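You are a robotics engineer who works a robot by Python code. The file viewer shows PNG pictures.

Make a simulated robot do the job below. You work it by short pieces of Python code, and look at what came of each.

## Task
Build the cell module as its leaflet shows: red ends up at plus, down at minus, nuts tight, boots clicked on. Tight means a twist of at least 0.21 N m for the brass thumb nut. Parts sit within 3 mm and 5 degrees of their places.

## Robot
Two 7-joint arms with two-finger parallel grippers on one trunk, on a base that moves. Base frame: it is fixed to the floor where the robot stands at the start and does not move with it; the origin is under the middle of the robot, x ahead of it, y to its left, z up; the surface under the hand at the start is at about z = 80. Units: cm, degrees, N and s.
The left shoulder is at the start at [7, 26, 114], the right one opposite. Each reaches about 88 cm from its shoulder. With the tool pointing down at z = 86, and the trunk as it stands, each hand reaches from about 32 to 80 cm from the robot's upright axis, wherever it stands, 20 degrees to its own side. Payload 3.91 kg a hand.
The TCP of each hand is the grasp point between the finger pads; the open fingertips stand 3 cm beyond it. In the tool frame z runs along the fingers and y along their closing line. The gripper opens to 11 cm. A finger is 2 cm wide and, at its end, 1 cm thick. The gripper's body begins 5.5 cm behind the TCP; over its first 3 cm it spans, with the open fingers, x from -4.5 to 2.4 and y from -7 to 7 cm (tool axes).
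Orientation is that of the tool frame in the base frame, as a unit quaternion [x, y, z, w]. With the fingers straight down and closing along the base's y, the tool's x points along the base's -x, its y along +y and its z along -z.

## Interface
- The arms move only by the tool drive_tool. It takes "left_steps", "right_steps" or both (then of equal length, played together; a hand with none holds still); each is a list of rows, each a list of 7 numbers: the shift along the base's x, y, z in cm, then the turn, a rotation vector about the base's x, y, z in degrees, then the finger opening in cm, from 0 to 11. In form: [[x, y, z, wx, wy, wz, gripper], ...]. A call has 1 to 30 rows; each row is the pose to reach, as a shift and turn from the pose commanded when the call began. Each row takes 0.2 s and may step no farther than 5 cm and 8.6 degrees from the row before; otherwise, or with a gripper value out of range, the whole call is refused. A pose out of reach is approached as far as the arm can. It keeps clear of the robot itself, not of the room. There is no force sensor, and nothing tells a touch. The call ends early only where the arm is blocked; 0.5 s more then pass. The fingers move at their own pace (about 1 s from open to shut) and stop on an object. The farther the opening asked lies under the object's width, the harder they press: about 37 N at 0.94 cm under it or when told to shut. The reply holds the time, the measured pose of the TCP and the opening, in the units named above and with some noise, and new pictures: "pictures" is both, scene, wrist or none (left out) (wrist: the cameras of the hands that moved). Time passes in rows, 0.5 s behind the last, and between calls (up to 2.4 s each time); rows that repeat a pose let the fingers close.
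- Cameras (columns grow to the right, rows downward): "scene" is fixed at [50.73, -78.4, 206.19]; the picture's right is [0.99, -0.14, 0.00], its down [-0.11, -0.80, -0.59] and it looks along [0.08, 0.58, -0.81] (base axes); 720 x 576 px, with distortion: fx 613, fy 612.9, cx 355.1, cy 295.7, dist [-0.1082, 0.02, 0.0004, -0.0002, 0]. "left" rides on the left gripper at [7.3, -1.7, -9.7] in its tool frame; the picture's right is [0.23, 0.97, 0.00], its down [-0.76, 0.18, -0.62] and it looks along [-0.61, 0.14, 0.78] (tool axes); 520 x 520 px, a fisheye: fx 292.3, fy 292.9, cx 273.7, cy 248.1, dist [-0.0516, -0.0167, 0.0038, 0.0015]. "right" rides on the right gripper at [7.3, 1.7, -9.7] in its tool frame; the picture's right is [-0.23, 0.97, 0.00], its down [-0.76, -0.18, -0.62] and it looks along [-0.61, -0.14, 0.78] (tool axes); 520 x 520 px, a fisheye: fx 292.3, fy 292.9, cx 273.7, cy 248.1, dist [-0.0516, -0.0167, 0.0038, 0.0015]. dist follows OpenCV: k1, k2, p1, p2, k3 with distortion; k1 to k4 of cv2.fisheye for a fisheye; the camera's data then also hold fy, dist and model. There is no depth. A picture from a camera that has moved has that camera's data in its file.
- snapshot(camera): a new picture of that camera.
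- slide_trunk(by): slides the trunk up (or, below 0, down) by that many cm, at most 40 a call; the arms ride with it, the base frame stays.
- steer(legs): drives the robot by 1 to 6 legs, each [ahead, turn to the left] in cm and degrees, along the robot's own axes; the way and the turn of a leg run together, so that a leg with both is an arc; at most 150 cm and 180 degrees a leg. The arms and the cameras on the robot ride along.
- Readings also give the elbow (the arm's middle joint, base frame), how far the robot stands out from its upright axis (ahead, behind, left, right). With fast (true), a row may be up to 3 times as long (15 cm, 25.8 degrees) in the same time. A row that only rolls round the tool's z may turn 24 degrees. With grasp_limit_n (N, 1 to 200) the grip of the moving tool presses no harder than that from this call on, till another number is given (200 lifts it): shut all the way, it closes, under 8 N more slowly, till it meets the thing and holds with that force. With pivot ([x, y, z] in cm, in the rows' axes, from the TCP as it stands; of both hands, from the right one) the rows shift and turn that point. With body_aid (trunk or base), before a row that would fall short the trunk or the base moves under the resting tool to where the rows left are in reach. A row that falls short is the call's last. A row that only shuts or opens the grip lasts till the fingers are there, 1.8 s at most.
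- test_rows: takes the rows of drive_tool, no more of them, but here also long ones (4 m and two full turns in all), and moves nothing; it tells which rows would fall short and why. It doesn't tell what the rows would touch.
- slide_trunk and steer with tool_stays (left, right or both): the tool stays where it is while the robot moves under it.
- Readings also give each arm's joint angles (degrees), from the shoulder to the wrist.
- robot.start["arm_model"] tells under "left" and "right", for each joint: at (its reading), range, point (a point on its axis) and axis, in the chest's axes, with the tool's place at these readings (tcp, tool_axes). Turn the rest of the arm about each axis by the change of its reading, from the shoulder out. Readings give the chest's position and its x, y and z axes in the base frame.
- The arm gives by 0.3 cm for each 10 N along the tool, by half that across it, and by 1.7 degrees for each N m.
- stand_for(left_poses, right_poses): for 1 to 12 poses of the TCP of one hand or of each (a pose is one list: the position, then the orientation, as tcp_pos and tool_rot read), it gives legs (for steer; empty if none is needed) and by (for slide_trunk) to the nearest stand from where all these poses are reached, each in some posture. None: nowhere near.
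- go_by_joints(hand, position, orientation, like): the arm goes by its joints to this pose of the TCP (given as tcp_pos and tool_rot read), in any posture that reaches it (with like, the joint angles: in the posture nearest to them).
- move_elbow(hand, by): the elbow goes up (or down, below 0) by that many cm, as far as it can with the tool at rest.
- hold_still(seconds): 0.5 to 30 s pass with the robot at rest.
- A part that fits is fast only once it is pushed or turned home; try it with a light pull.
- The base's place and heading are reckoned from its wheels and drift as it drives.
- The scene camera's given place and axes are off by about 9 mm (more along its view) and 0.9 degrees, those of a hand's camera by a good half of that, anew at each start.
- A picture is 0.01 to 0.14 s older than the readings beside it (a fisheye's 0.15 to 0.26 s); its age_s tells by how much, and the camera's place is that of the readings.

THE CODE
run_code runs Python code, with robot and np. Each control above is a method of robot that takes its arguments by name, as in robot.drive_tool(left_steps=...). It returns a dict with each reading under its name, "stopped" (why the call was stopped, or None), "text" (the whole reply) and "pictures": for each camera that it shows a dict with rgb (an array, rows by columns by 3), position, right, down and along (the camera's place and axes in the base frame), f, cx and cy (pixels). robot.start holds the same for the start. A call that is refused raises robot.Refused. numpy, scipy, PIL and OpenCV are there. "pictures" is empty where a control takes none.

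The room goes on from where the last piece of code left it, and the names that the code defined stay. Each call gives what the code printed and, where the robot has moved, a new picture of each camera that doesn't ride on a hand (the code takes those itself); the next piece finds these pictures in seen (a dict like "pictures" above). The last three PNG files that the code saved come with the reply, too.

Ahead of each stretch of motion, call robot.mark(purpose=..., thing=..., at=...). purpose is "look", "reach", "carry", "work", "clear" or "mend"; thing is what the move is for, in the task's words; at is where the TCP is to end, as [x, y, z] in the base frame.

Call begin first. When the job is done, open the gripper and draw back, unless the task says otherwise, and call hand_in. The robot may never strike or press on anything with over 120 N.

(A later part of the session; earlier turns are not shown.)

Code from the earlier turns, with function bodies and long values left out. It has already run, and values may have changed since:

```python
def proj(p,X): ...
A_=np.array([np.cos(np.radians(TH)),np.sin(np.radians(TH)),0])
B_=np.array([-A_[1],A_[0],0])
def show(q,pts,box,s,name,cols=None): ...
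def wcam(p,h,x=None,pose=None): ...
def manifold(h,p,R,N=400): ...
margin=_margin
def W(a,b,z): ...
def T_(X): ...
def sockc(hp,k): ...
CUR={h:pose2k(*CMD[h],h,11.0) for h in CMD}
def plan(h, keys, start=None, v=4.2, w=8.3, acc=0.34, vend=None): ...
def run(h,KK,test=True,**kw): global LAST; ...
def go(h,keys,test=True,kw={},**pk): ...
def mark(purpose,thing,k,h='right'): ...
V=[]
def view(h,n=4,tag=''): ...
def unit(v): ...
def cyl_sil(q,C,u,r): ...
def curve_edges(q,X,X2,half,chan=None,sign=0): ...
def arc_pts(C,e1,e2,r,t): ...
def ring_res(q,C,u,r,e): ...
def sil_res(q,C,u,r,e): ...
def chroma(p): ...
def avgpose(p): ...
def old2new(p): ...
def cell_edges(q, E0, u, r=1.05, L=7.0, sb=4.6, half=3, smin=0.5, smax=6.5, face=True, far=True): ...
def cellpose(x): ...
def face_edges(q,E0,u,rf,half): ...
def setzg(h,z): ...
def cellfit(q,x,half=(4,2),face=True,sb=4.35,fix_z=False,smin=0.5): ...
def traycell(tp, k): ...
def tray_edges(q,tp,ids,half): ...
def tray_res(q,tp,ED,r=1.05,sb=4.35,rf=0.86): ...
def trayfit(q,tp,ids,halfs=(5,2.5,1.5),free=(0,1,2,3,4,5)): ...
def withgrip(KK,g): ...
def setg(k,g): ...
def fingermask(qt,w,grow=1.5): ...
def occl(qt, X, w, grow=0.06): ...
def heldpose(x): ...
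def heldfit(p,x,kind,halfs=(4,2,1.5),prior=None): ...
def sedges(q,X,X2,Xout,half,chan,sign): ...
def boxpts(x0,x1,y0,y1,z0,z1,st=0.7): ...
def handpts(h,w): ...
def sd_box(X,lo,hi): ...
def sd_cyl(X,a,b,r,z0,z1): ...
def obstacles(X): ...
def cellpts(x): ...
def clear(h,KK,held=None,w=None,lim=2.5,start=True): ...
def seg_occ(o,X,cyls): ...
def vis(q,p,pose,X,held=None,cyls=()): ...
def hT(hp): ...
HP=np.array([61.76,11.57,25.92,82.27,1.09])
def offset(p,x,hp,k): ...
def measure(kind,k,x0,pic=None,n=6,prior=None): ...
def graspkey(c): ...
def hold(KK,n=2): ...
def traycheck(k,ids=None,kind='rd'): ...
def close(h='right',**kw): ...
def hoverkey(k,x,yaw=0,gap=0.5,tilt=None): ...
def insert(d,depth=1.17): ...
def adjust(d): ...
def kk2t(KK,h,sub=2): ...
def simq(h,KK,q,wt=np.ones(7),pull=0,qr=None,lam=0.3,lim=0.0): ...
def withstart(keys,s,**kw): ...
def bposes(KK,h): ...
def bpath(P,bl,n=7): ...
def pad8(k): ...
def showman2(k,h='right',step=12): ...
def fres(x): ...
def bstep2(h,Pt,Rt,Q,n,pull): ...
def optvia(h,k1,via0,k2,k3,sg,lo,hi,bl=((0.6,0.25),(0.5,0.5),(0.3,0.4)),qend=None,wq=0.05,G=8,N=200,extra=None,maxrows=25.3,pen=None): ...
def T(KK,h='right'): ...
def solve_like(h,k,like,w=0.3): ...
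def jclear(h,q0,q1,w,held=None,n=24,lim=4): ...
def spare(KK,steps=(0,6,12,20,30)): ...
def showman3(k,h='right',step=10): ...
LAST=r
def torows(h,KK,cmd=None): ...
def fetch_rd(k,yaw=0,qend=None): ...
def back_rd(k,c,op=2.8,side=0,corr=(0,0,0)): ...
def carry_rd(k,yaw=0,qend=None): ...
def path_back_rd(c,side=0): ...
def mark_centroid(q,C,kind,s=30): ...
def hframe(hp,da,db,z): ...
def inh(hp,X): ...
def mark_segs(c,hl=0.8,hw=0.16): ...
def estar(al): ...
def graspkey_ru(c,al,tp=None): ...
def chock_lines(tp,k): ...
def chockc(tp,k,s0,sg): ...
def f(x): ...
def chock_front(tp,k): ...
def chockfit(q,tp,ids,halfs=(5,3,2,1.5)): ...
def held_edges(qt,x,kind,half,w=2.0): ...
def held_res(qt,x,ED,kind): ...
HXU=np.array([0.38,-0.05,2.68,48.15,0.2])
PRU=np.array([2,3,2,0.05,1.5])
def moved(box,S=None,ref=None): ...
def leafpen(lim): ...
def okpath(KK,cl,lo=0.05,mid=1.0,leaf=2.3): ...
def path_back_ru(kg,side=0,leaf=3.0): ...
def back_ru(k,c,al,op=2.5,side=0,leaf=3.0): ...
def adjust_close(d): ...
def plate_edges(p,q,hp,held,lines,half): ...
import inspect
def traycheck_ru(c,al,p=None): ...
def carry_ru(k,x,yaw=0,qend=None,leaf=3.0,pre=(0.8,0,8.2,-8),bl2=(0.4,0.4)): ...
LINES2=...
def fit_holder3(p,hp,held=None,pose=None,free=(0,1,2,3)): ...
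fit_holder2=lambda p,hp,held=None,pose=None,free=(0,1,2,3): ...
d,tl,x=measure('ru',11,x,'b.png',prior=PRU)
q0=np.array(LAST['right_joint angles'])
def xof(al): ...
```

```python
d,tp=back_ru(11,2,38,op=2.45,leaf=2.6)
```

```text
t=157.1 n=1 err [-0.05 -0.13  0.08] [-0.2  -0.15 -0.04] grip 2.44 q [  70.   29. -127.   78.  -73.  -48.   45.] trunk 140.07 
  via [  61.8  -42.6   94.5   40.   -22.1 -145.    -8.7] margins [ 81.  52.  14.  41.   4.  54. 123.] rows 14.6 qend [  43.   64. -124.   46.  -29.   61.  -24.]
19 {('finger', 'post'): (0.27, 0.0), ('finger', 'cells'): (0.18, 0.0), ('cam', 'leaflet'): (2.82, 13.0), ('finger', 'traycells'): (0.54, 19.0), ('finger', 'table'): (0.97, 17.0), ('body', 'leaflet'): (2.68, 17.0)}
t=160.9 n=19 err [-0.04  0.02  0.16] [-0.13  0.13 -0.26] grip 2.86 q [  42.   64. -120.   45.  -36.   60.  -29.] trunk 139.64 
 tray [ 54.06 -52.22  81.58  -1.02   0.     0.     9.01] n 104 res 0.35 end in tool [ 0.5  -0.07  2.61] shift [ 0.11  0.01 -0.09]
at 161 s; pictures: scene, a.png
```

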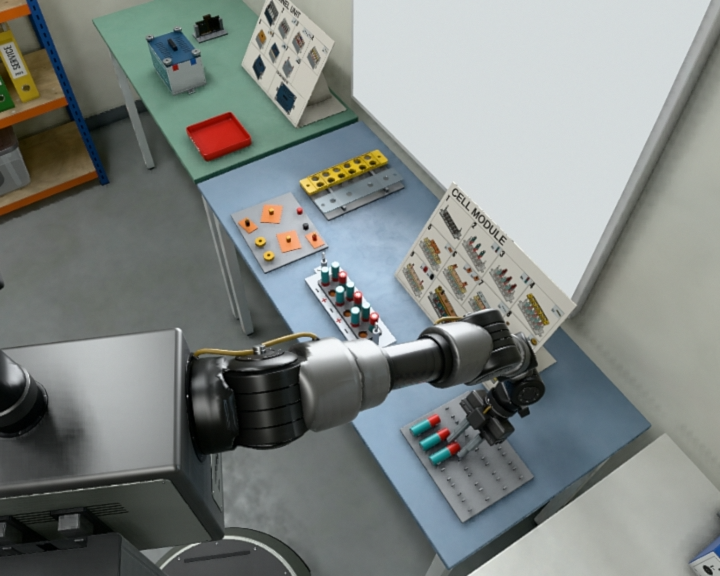

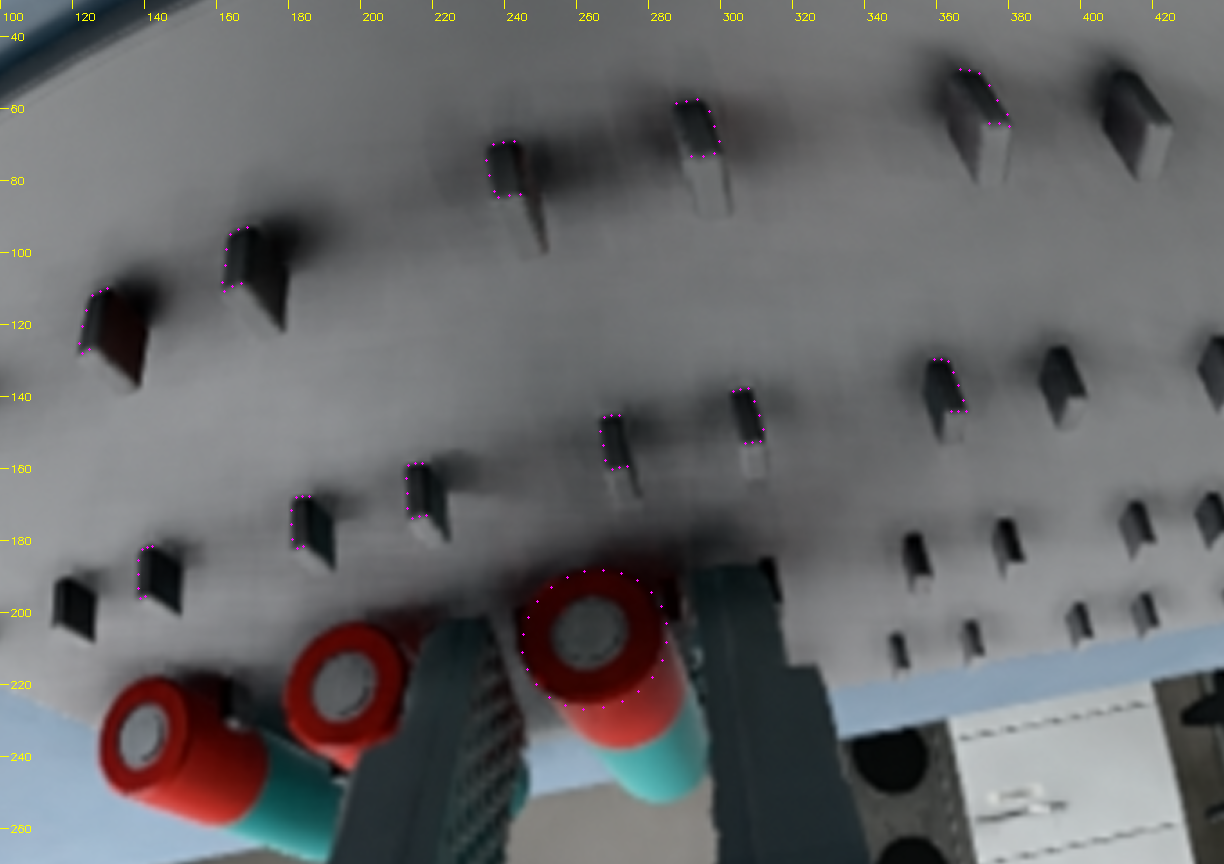

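```python
w=close(); assert 1.85<w<2.1,w
X5=np.array([0.46,-0.05,2.76,52,0.2])
KK=carry_ru(5,X5,yaw=18,leaf=2.6,pre=(-0.5,0.3,9.2,-8)); run('right',KK)
d,tl,x=measure('ru',5,X5,'b.png',prior=PRU)
```

```text
t=161.7 n=1 err [-0.23 -0.19  0.19] [-0.13  0.13 -0.26] grip 1.95 q [  42.   64. -120.   45.  -36.   60.  -29.] trunk 139.63 
  via [  66.   -38.9   96.5   26.2    3.6 -169.1  -18.2] margins [ 76.  50.   6.  33.   6.  54. 123.] rows 14.5 qend [  72.   27. -141.   90.  -68.  -61.   47.]
19 {('finger', 'table'): (0.97, 0.0), ('finger', 'traycells'): (0.97, 0.5), ('body', 'leaflet'): (2.68, 0.0), ('held', 'table'): (0.44, 0.0), ('held', 'traycells'): (1.69, 0.0), ('cam', 'leaflet'): (2.91, 3.0), ('held', 'post'): (1.36, 12.5), ('held', 'cells'): (0.94, 17.0), ('finger', 'post'): (1.37, 17.0), ('finger', 'cells'): (1.31, 17.0), ('held', 'holder'): (0.45, 19.0)}
t=165.8 n=19 err [ 0.04 -0.05  0.1 ] [0.03 0.18 0.01] grip 1.95 q [  70.   33. -129.   93.  -75.  -66.   42.] trunk 139.66 
 held [ 0.54 -0.01  2.52 50.83 -0.94] holder [ 59.96 -16.45  82.24   0.01   1.09] res 0.14 0.14 offset [-0.   -0.18 -0.72] tilt [0.82 1.26]
at 166 s; pictures: scene, b.png
```

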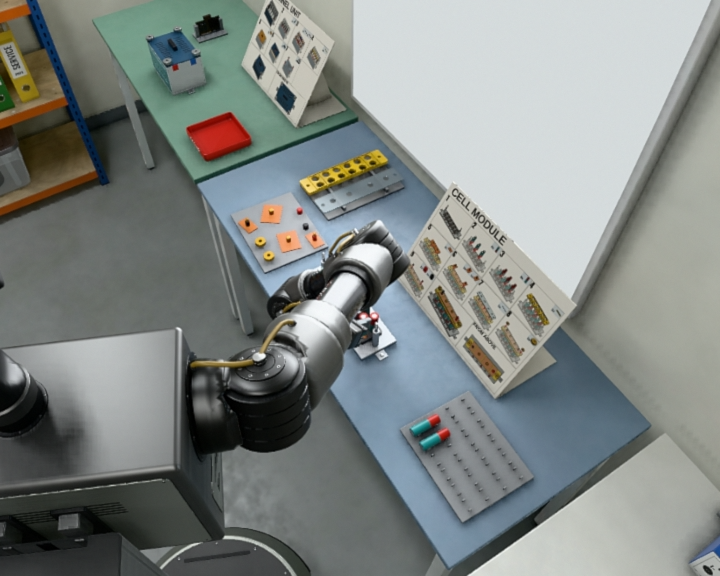

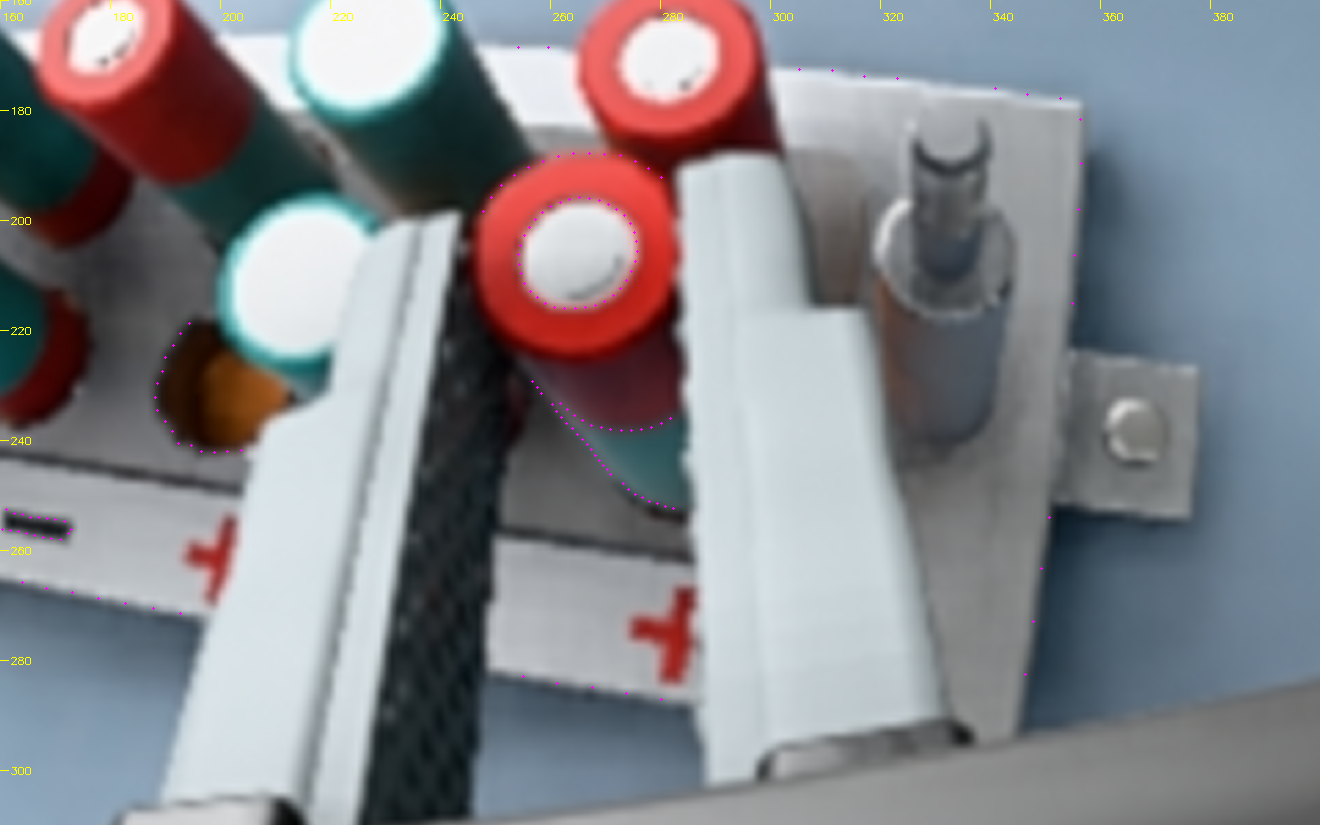

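```python
print(PRU)
pr=np.array(PRU,float).copy(); pr[1]=60; pr[4]=20
d,tl,x=measure('ru',5,X5,'b.png',prior=pr)
p=V[-1]; q=wcam(p,'right',pose=p['cmd']); t,R=p['cmd']; E,u=heldpose(x); bot=t+R@(E+7*u)
ang=np.arange(40)*np.pi/20
show(q,[proj(q,arc_pts(bot,A_,B_,1.05,ang)),proj(q,arc_pts(sockc(p['hp'],5),A_,B_,1.09,ang[::2]))],(240,215,300,270),16,'a.png')
```

```text
[2.   3.   2.   0.05 1.5 ]
 held [ 0.45 -0.04  2.69 51.75  0.19] holder [ 59.96 -16.45  82.24   0.01   1.09] res 0.2 0.13 offset [-0.   -0.07 -0.55] tilt [ 0.3  -0.11]
at 166 s; pictures: b.png, a.png
```

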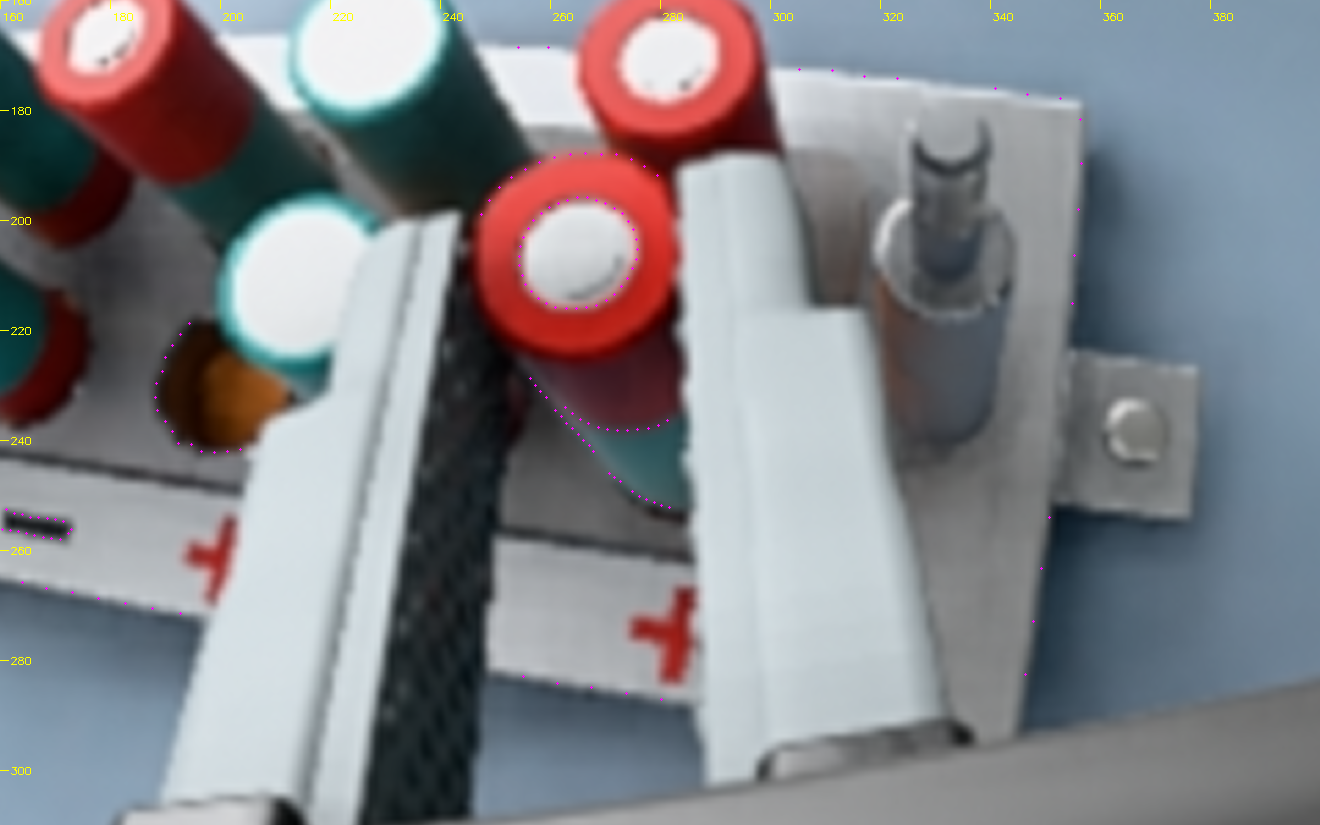

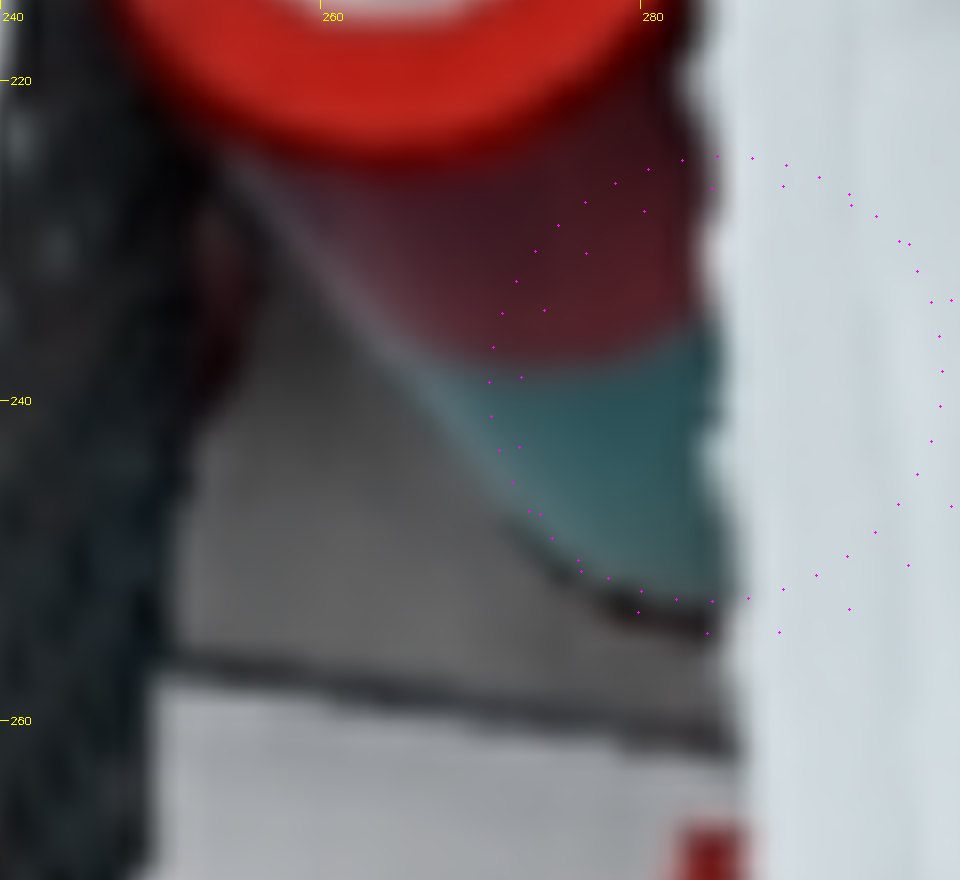

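```python
PRU=pr
insert(np.array([0.0,-0.04,-0.55]),1.15)
d,tl,x=measure('ru',5,x,'b.png',prior=PRU)
```

```text
t=167.4 n=7 err [-0.13 -0.14  0.  ] [-0.13  0.19  0.05] grip 1.95 q [  67.   34. -127.   91.  -70.  -68.   37.] trunk 139.62 
 held [ 0.46 -0.04  2.66 51.34  0.19] holder [ 59.95 -16.47  82.17  -0.     1.09] res 0.11 0.16 offset [-0.05 -0.06  1.06] tilt [0.69 0.02]
at 167 s; pictures: scene, b.png
```

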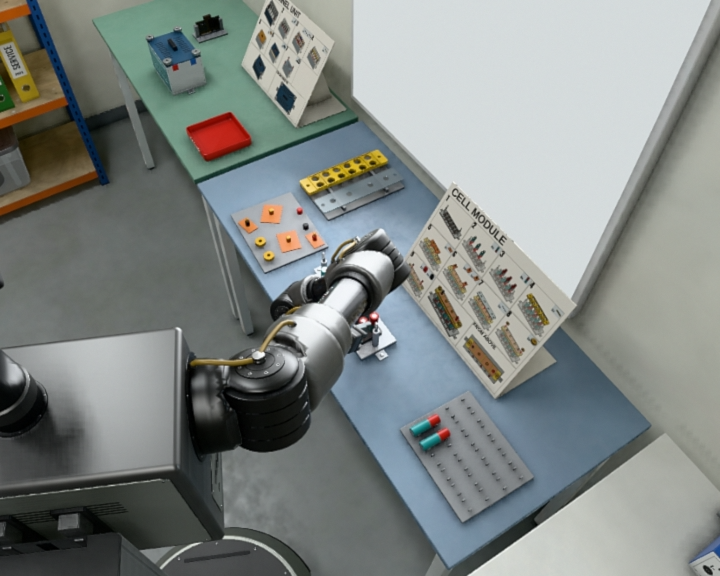

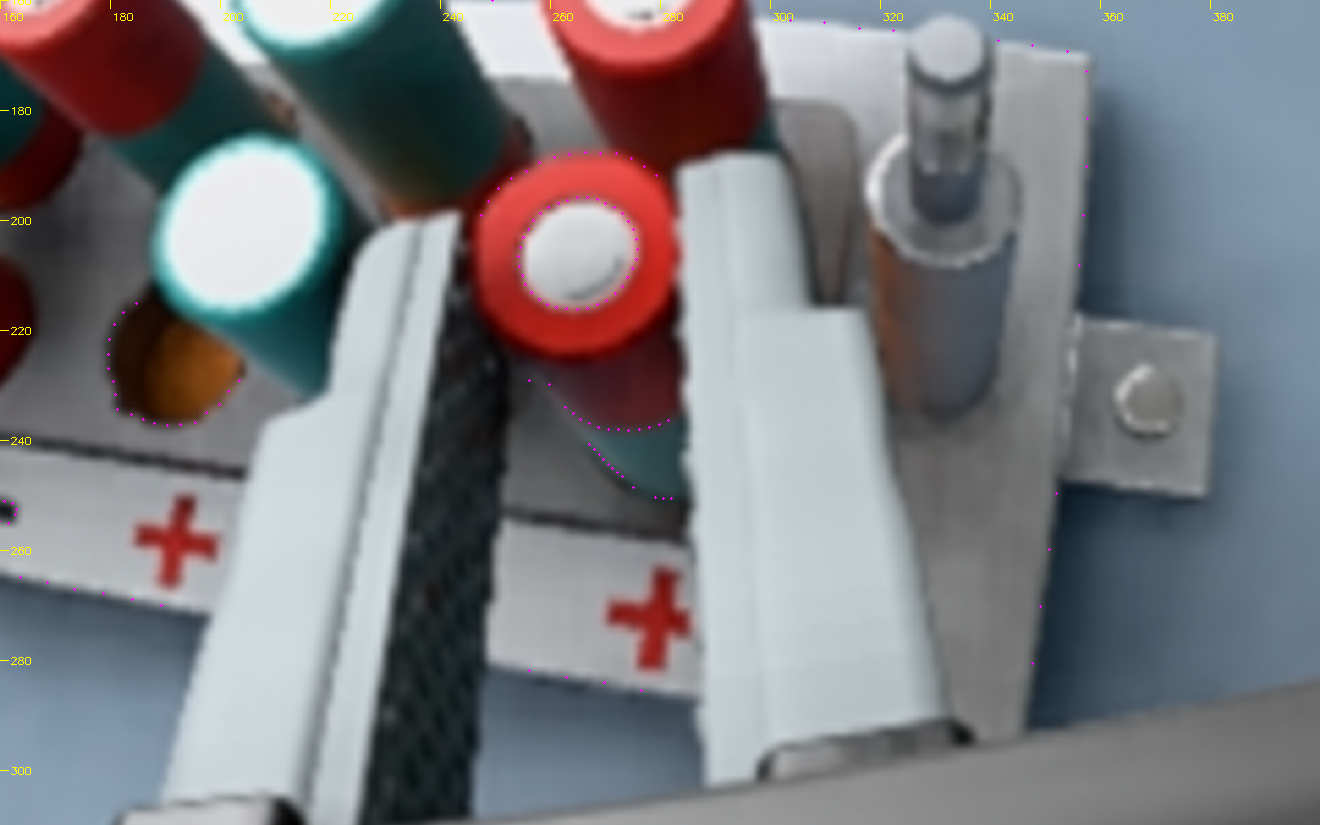

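```python
def estar(al):
    a=np.radians(al); ze=3.51-0.97*np.sin(a)-0.38*np.cos(a); xe=1-(0.7-(3-ze)*np.cos(a))/np.sin(a); return np.array([max(xe,0.42),-0.05,ze])
for c,al in ((1,31),(0,22)):
    kg=graspkey_ru(c,al); pre=kg.copy(); pre[2]=87; pre[0]-=0.6
    print(estar(al).round(2),clear('right',np.array([pre,kg]),w=2.9,lim=6,start=False))
d,tp=back_ru(5,1,31,op=2.5,leaf=2.8)
```

```text
[ 0.42 -0.05  2.68] {('finger', 'traycells'): (0.24, 1.0), ('cam', 'leaflet'): (2.92, 1.0), ('finger', 'table'): (1.1, 1.0), ('body', 'leaflet'): (3.82, 1.0)}
[ 0.42 -0.05  2.79] {('finger', 'traycells'): (0.24, 1.0), ('cam', 'leaflet'): (2.54, 1.0), ('finger', 'table'): (1.26, 1.0)}
t=168.5 n=1 err [-0.19 -0.15  0.02] [-0.08  0.09 -0.06] grip 2.42 q [  67.   34. -127.   91.  -71.  -68.   37.] trunk 139.66 
  via [  63.5  -25.8   94.7   40.   -25.  -145.     6.1] margins [ 83.  56.  18.  39.   2.  47. 129.] rows 16.8 qend [  52.   68. -126.   59.  -28.   46.  -18.]
21 {('finger', 'post'): (0.83, 0.0), ('finger', 'cells'): (0.29, 0.0), ('cam', 'leaflet'): (2.76, 16.0), ('finger', 'traycells'): (0.54, 21.0), ('finger', 'table'): (1.1, 19.0)}
t=172.8 n=21 err [ 0.04 -0.14  0.17] [ 0.04  0.22 -0.05] grip 2.87 q [  49.   68. -119.   58.  -35.   45.  -23.] trunk 139.72 
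 tray [ 54.03 -52.12  81.66  -1.34   0.     0.     9.01] n 107 res 0.31 end in tool [ 0.47 -0.13  2.67] shift [ 0.05  0.08 -0.01]
at 173 s; pictures: scene, a.png
```

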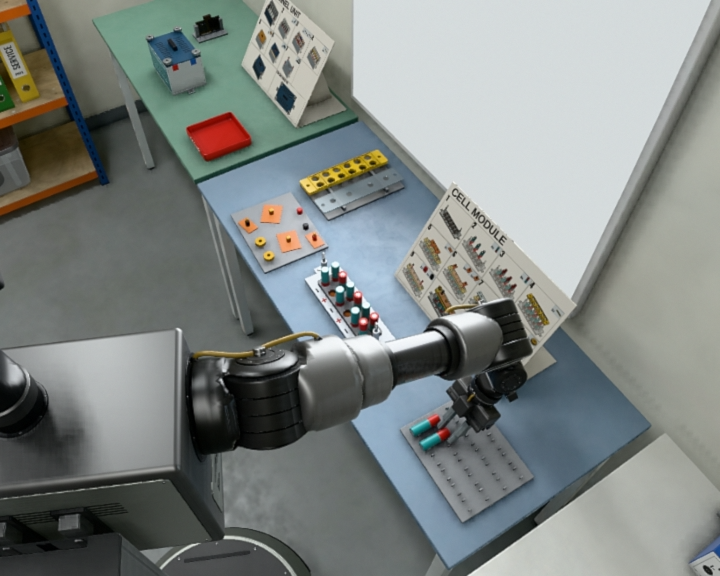

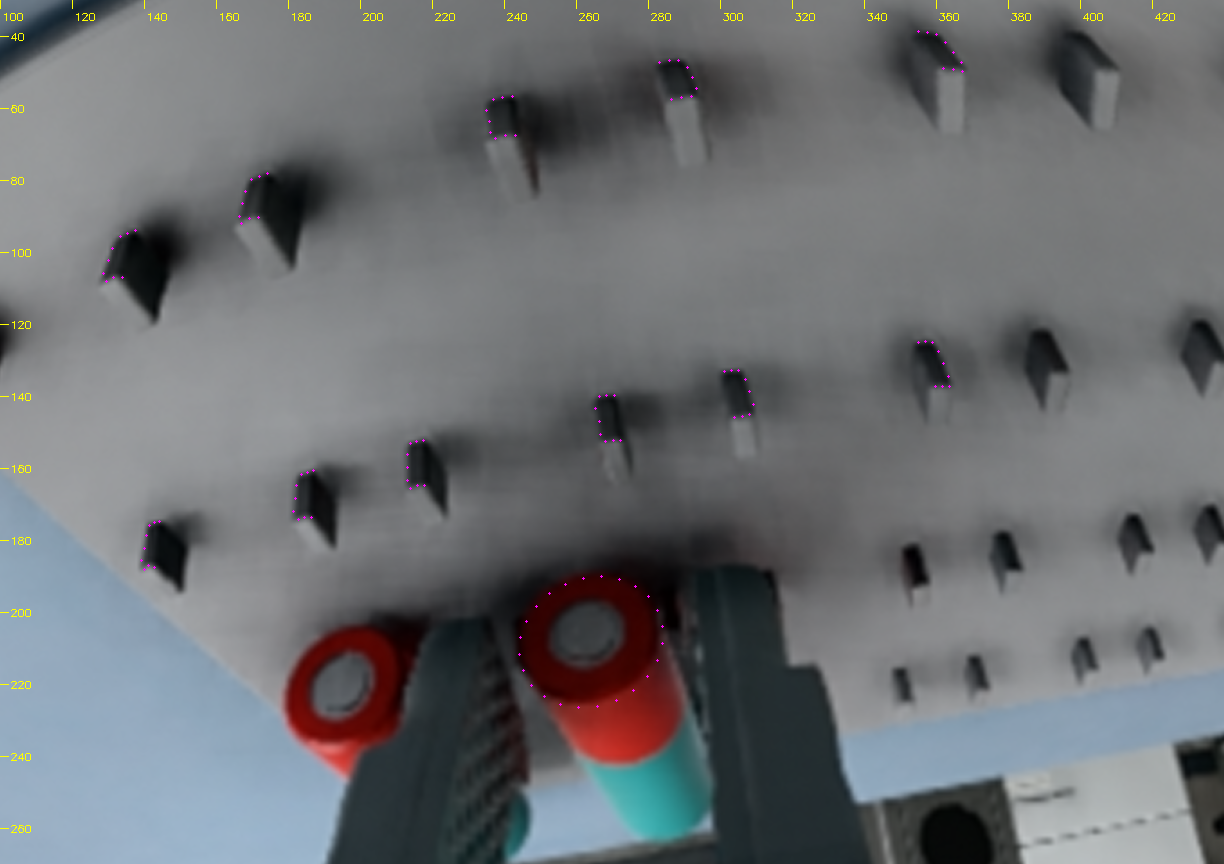

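```python
w=close(); assert 1.85<w<2.1,w
X3=np.array([0.43,-0.04,2.75,58.8,0.2])
KK=carry_ru(3,X3,yaw=18,leaf=2.8,pre=(-0.5,0.0,9.5,-8),bl2=(0.4,0.35)); run('right',KK)
d,tl,x=measure('ru',3,X3,'b.png',prior=PRU)
```

```text
t=173.4 n=1 err [-0.04 -0.09  0.  ] [ 0.04  0.22 -0.05] grip 1.95 q [  49.   68. -119.   58.  -35.   45.  -23.] trunk 139.72 
  via [  66.   -39.8   96.5   30.    -2.2 -163.5  -18.6] margins [ 76.  40.   6.  40.   5.  58. 125.] rows 15.0 qend [  70.   17. -141.   74.  -68.  -56.   44.]
19 {('finger', 'table'): (1.1, 0.0), ('finger', 'traycells'): (0.99, 0.0), ('cam', 'leaflet'): (2.92, 0.0), ('held', 'table'): (0.53, 0.0), ('held', 'traycells'): (1.7, 0.0), ('held', 'post'): (1.85, 10.5), ('held', 'cells'): (0.94, 17.0), ('finger', 'cells'): (0.68, 19.0), ('held', 'holder'): (0.45, 19.0)}
t=177.6 n=19 err [-0.06 -0.15 -0.01] [0.03 0.03 0.05] grip 1.95 q [  68.   24. -127.   77.  -73.  -65.   37.] trunk 139.94 
 held [ 0.37 -0.04  2.77 58.78  0.2 ] holder [ 59.94 -16.29  82.22   0.17   1.09] res 0.21 0.26 offset [-0.03  0.07 -0.46] tilt [ 0.08 -0.18]
at 178 s; pictures: scene, b.png
```

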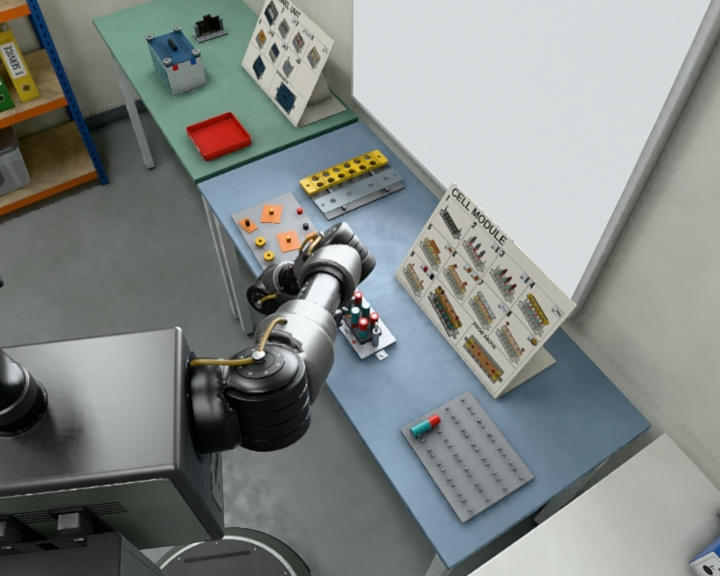

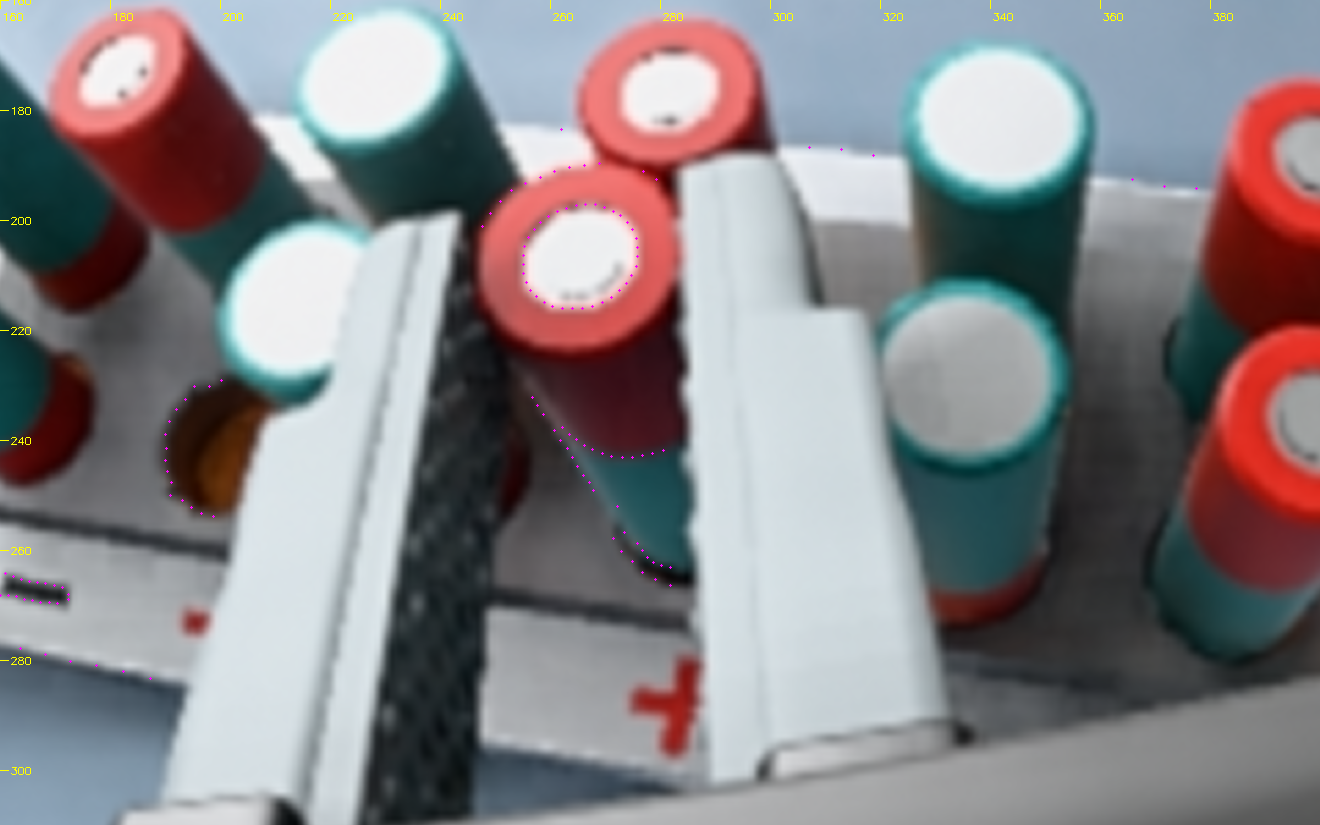

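```python
insert(d*[0.9,0.6,1],1.15)
d,tl,x=measure('ru',3,x,'b.png',prior=PRU)
```

```text
t=179.0 n=7 err [-0.1  -0.16  0.11] [-0.16  0.2  -0.07] grip 1.95 q [  66.   24. -125.   75.  -68.  -66.   31.] trunk 139.92 
 held [ 0.49 -0.    2.53 56.89  0.2 ] holder [ 59.91 -16.32  82.23   0.06   1.09] res 0.21 0.22 offset [-0.14  0.01  0.92] tilt [1.88 0.4 ]
at 179 s; pictures: scene, b.png
```

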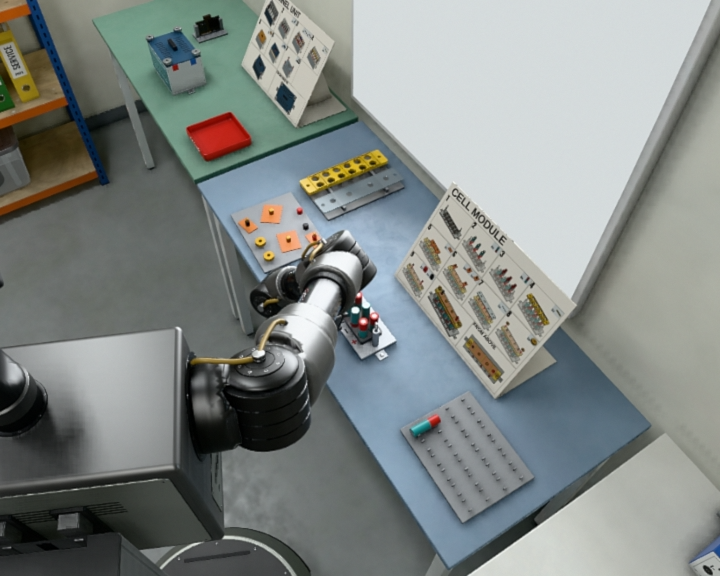

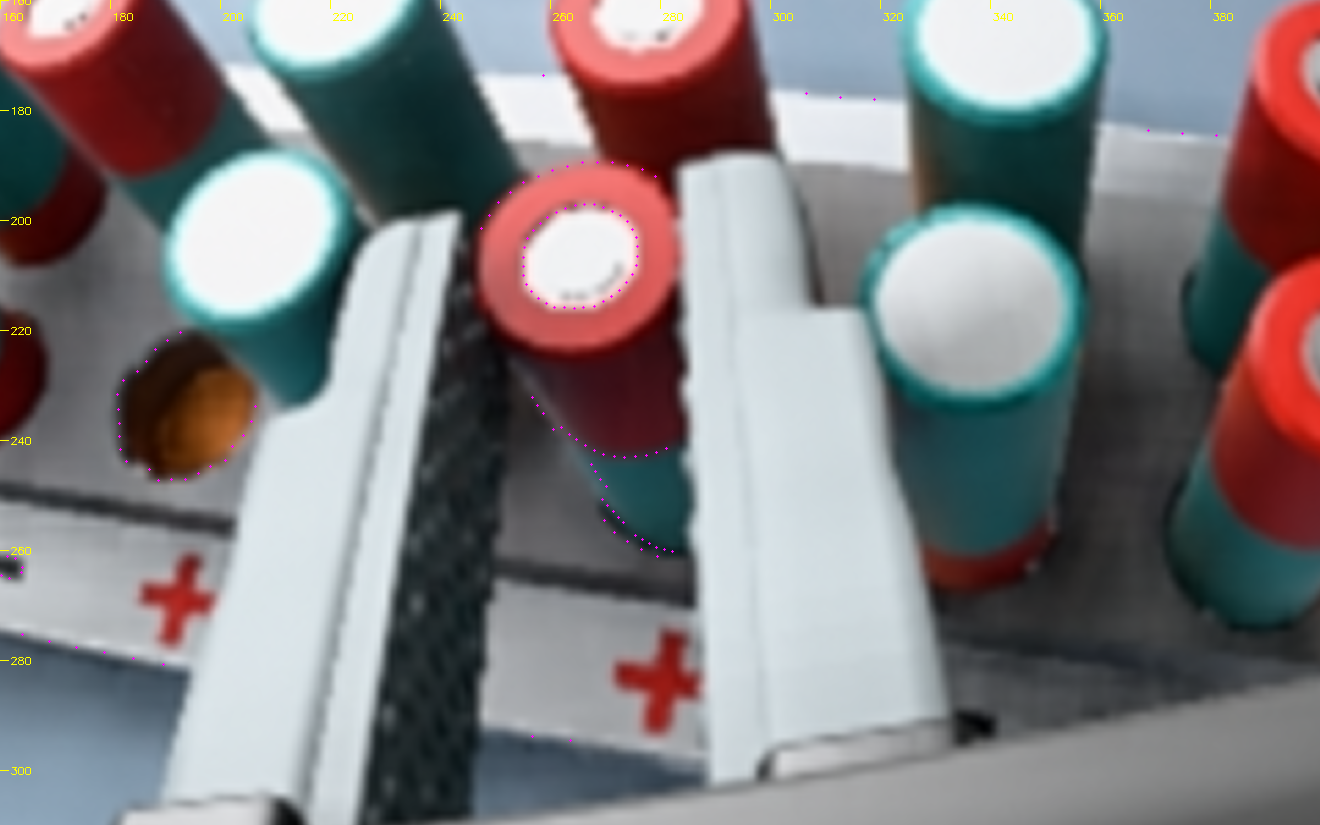

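```python
d,tp=back_ru(3,0,22,op=2.45,leaf=2.5)
```

```text
t=179.8 n=1 err [-0.06 -0.01 -0.06] [-0.16  0.2  -0.07] grip 2.44 q [  66.   24. -125.   74.  -68.  -66.   31.] trunk 139.92 
  via [  66.   -22.    94.5   40.   -25.  -145.     9.9] margins [ 84.  47.  17.  49.   5.  46. 136.] rows 17.4 qend [  61.   69. -129.   70.  -27.   30.  -12.]
22 {('finger', 'cells'): (0.1, 0.0), ('finger', 'table'): (1.26, 20.0), ('cam', 'leaflet'): (2.54, 20.0)}
t=184.8 n=22 err [-0.16 -0.14  0.27] [-0.13  0.22 -0.12] grip 2.87 q [  53.   70. -116.   69.  -35.   28.  -17.] trunk 140.09 
 tray [ 54.04 -52.2   81.42  -1.19   0.     0.     9.01] n 72 res 0.24 end in tool [ 0.57 -0.07  3.  ] shift [ 0.07  0.02 -0.25]
at 185 s; pictures: scene, a.png
```

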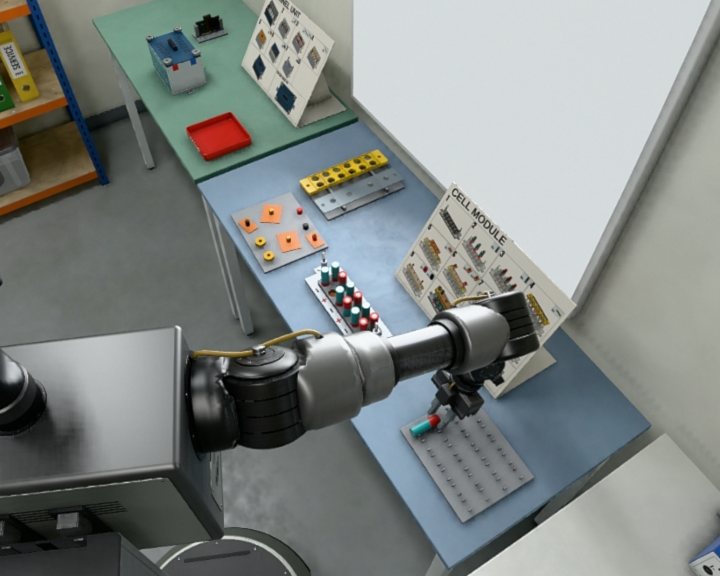

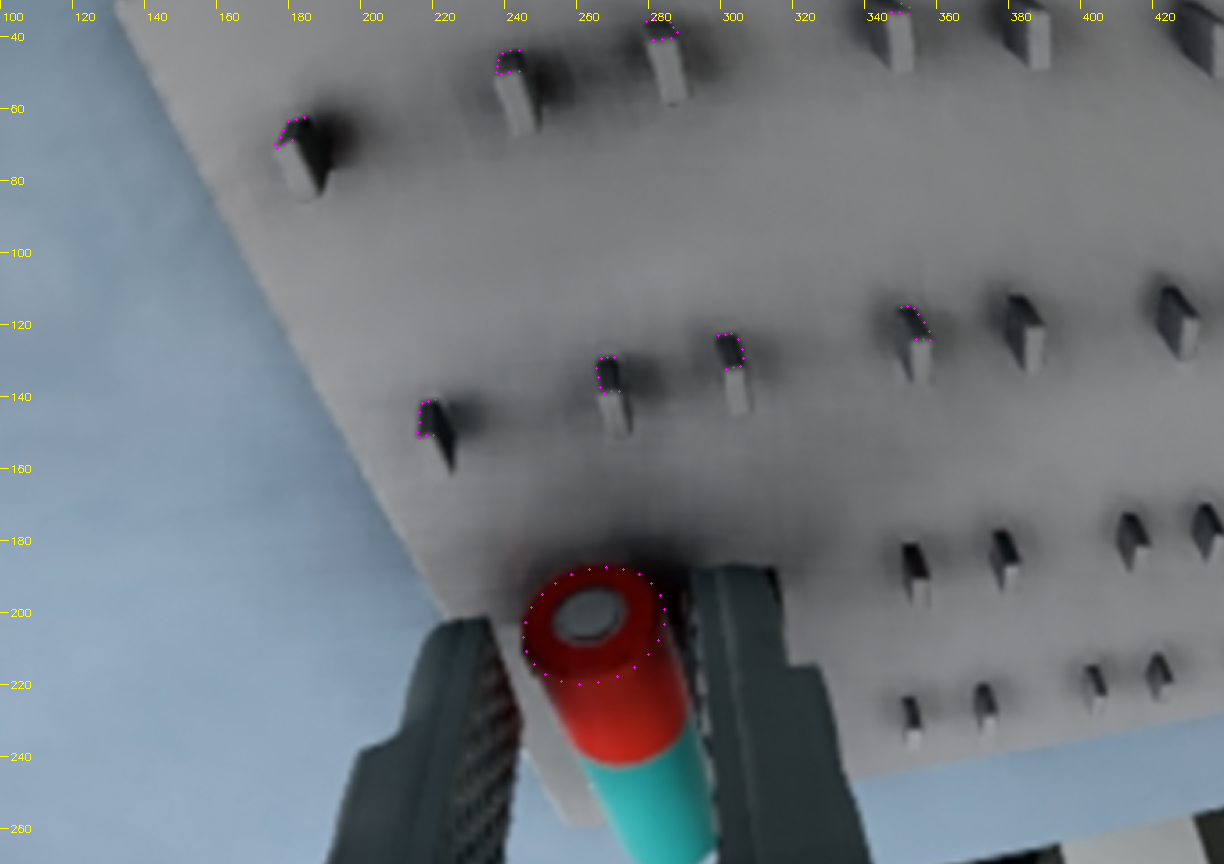

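```python
w=adjust_close(d*0.85); assert 1.85<w<2.1,w
X1=np.array([0.43,-0.04,2.87,67.8,0.2])
KK=carry_ru(1,X1,yaw=18,leaf=2.4,pre=(-0.5,0.0,9.5,-8),bl2=(0.4,0.35)); run('right',KK)
d,tl,x=measure('ru',1,X1,'b.png',prior=PRU)
```

```text
t=185.9 n=4 err [ 0.09 -0.05  0.21] [-0.13  0.22 -0.12] grip 1.96 q [  53.   70. -116.   68.  -35.   29.  -17.] trunk 140.1 
  via [  66.   -22.    96.7   40.    26.1 -156.2  -20. ] margins [ 81.  30.   7.  48.   5.  58. 134.] rows 15.5 qend [  64.    7. -140.   50.  -63.  -54.   33.]
20 {('finger', 'table'): (1.05, 0.0), ('cam', 'leaflet'): (2.42, 0.0), ('held', 'table'): (0.31, 0.0), ('held', 'post'): (0.09, 8.5), ('held', 'cells'): (0.94, 18.0), ('finger', 'cells'): (0.68, 20.0), ('held', 'holder'): (0.45, 20.0)}
  via [  66.   -22.    98.    39.7   30.  -145.   -20. ] margins [ 82.  30.   6.  48.   5.  58. 133.] rows 15.3 qend [  65.    7. -141.   50.  -63.  -54.   33.]
20 {('finger', 'table'): (1.05, 0.0), ('cam', 'leaflet'): (2.42, 0.0), ('held', 'table'): (0.31, 0.0), ('held', 'post'): (0.64, 8.5), ('held', 'cells'): (0.94, 18.0), ('finger', 'cells'): (0.68, 20.0), ('held', 'holder'): (0.45, 20.0)}
  via [  66.   -22.    99.5   40.    30.  -145.   -20. ] margins [ 81.  30.   6.  48.   5.  58. 133.] rows 15.4 qend [  65.    7. -141.   50.  -63.  -54.   33.]
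20 {('finger', 'table'): (1.05, 0.0), ('cam', 'leaflet'): (2.42, 0.0), ('held', 'table'): (0.31, 0.0), ('held', 'post'): (1.66, 8.5), ('held', 'cells'): (0.94, 18.0), ('finger', 'cells'): (0.68, 20.0), ('held', 'holder'): (0.45, 20.0)}
t=190.2 n=20 err [-0.1  -0.08  0.09] [ 0.08  0.19 -0.02] grip 1.96 q [  65.   13. -127.   56.  -65.  -65.   26.] trunk 139.75 
 held [ 0.32 -0.04  2.84 66.36  0.2 ] holder [ 60.15 -15.25  82.15   0.31   1.09] res 0.16 0.13 offset [ 0.03  1.07 -0.52] tilt [1.43 0.25]
at 190 s; pictures: scene, b.png
```

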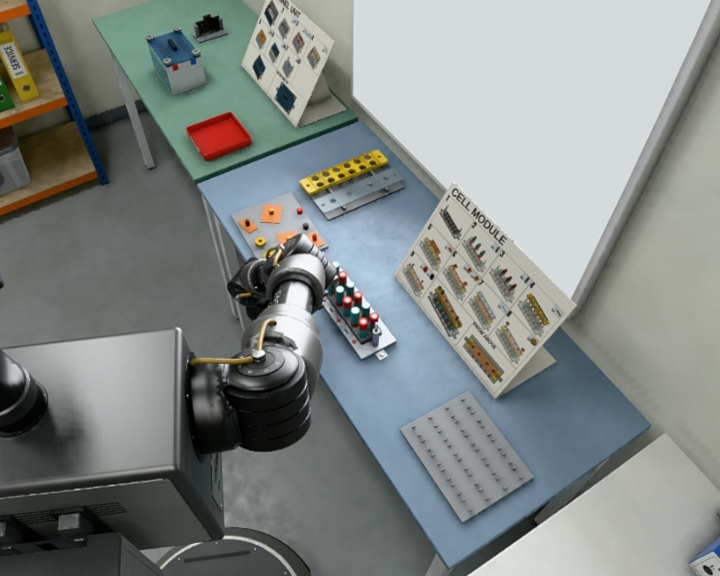

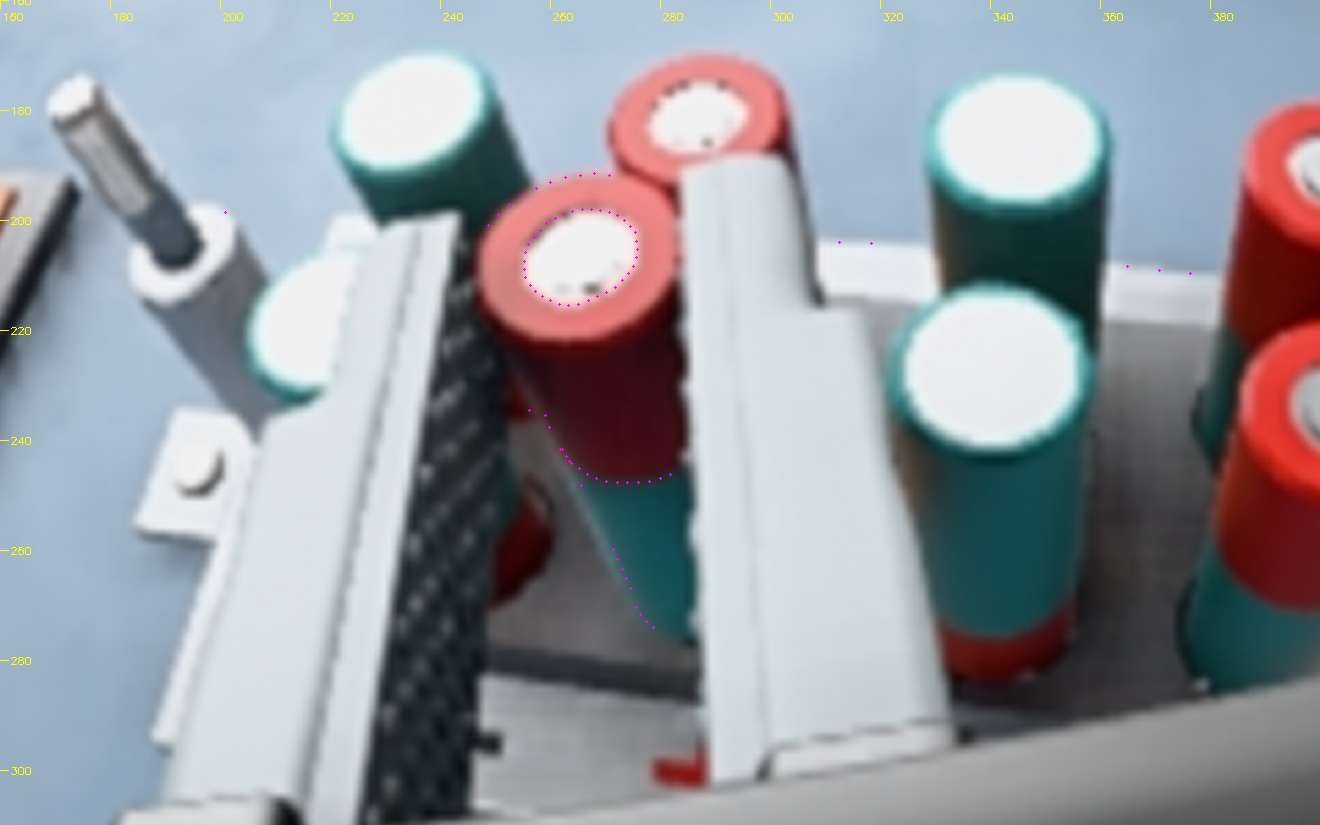

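```python
p=V[-1]; q=wcam(p,'right',pose=p['cmd'])
hp=np.array(HP,float); hp[:2]=W(59.95,-16.38,0)[:2]; hp[3]=82.17
ang=np.arange(32)*np.pi/16
def model(hp):
    P=[proj(q,arc_pts(sockc(hp,k),A_,B_,1.09,ang)) for k in range(12)]
    for c in range(6):
        for p0,p1,n in mark_segs(c): P.append(proj(q,np.array([hframe(hp,*u,-1.25) for u in np.linspace(p0,p1,4)])))
    for p0,p1,n in LINES2: P.append(proj(q,np.array([hframe(hp,*u,-1.25) for u in np.linspace(p0,p1,20)])))
    for b in (12.25,-12.25):
        P.append(proj(q,arc_pts(hframe(hp,0,b,86.9-82.27),A_,B_,0.65,ang[::2]))); P.append(proj(q,arc_pts(hframe(hp,0,b,90-82.27),A_,B_,0.3,ang[::4])))
    t,R=p['cmd']; E,u=heldpose(x); bot=t+R@(E+7*u); P.append(proj(q,arc_pts(bot,A_,B_,1.05,ang)))
    return P
show(q,model(hp),(160,160,520,330),4,'b.png'); show(q,model(hp),(225,235,385,310),9,'a.png'); print(offset(p,x,hp,1))
```

```text
(array([-0.14126366, -0.05239941, -0.49680367]), array([1.43250563, 0.25163689]))
at 190 s; pictures: b.png, a.png
```

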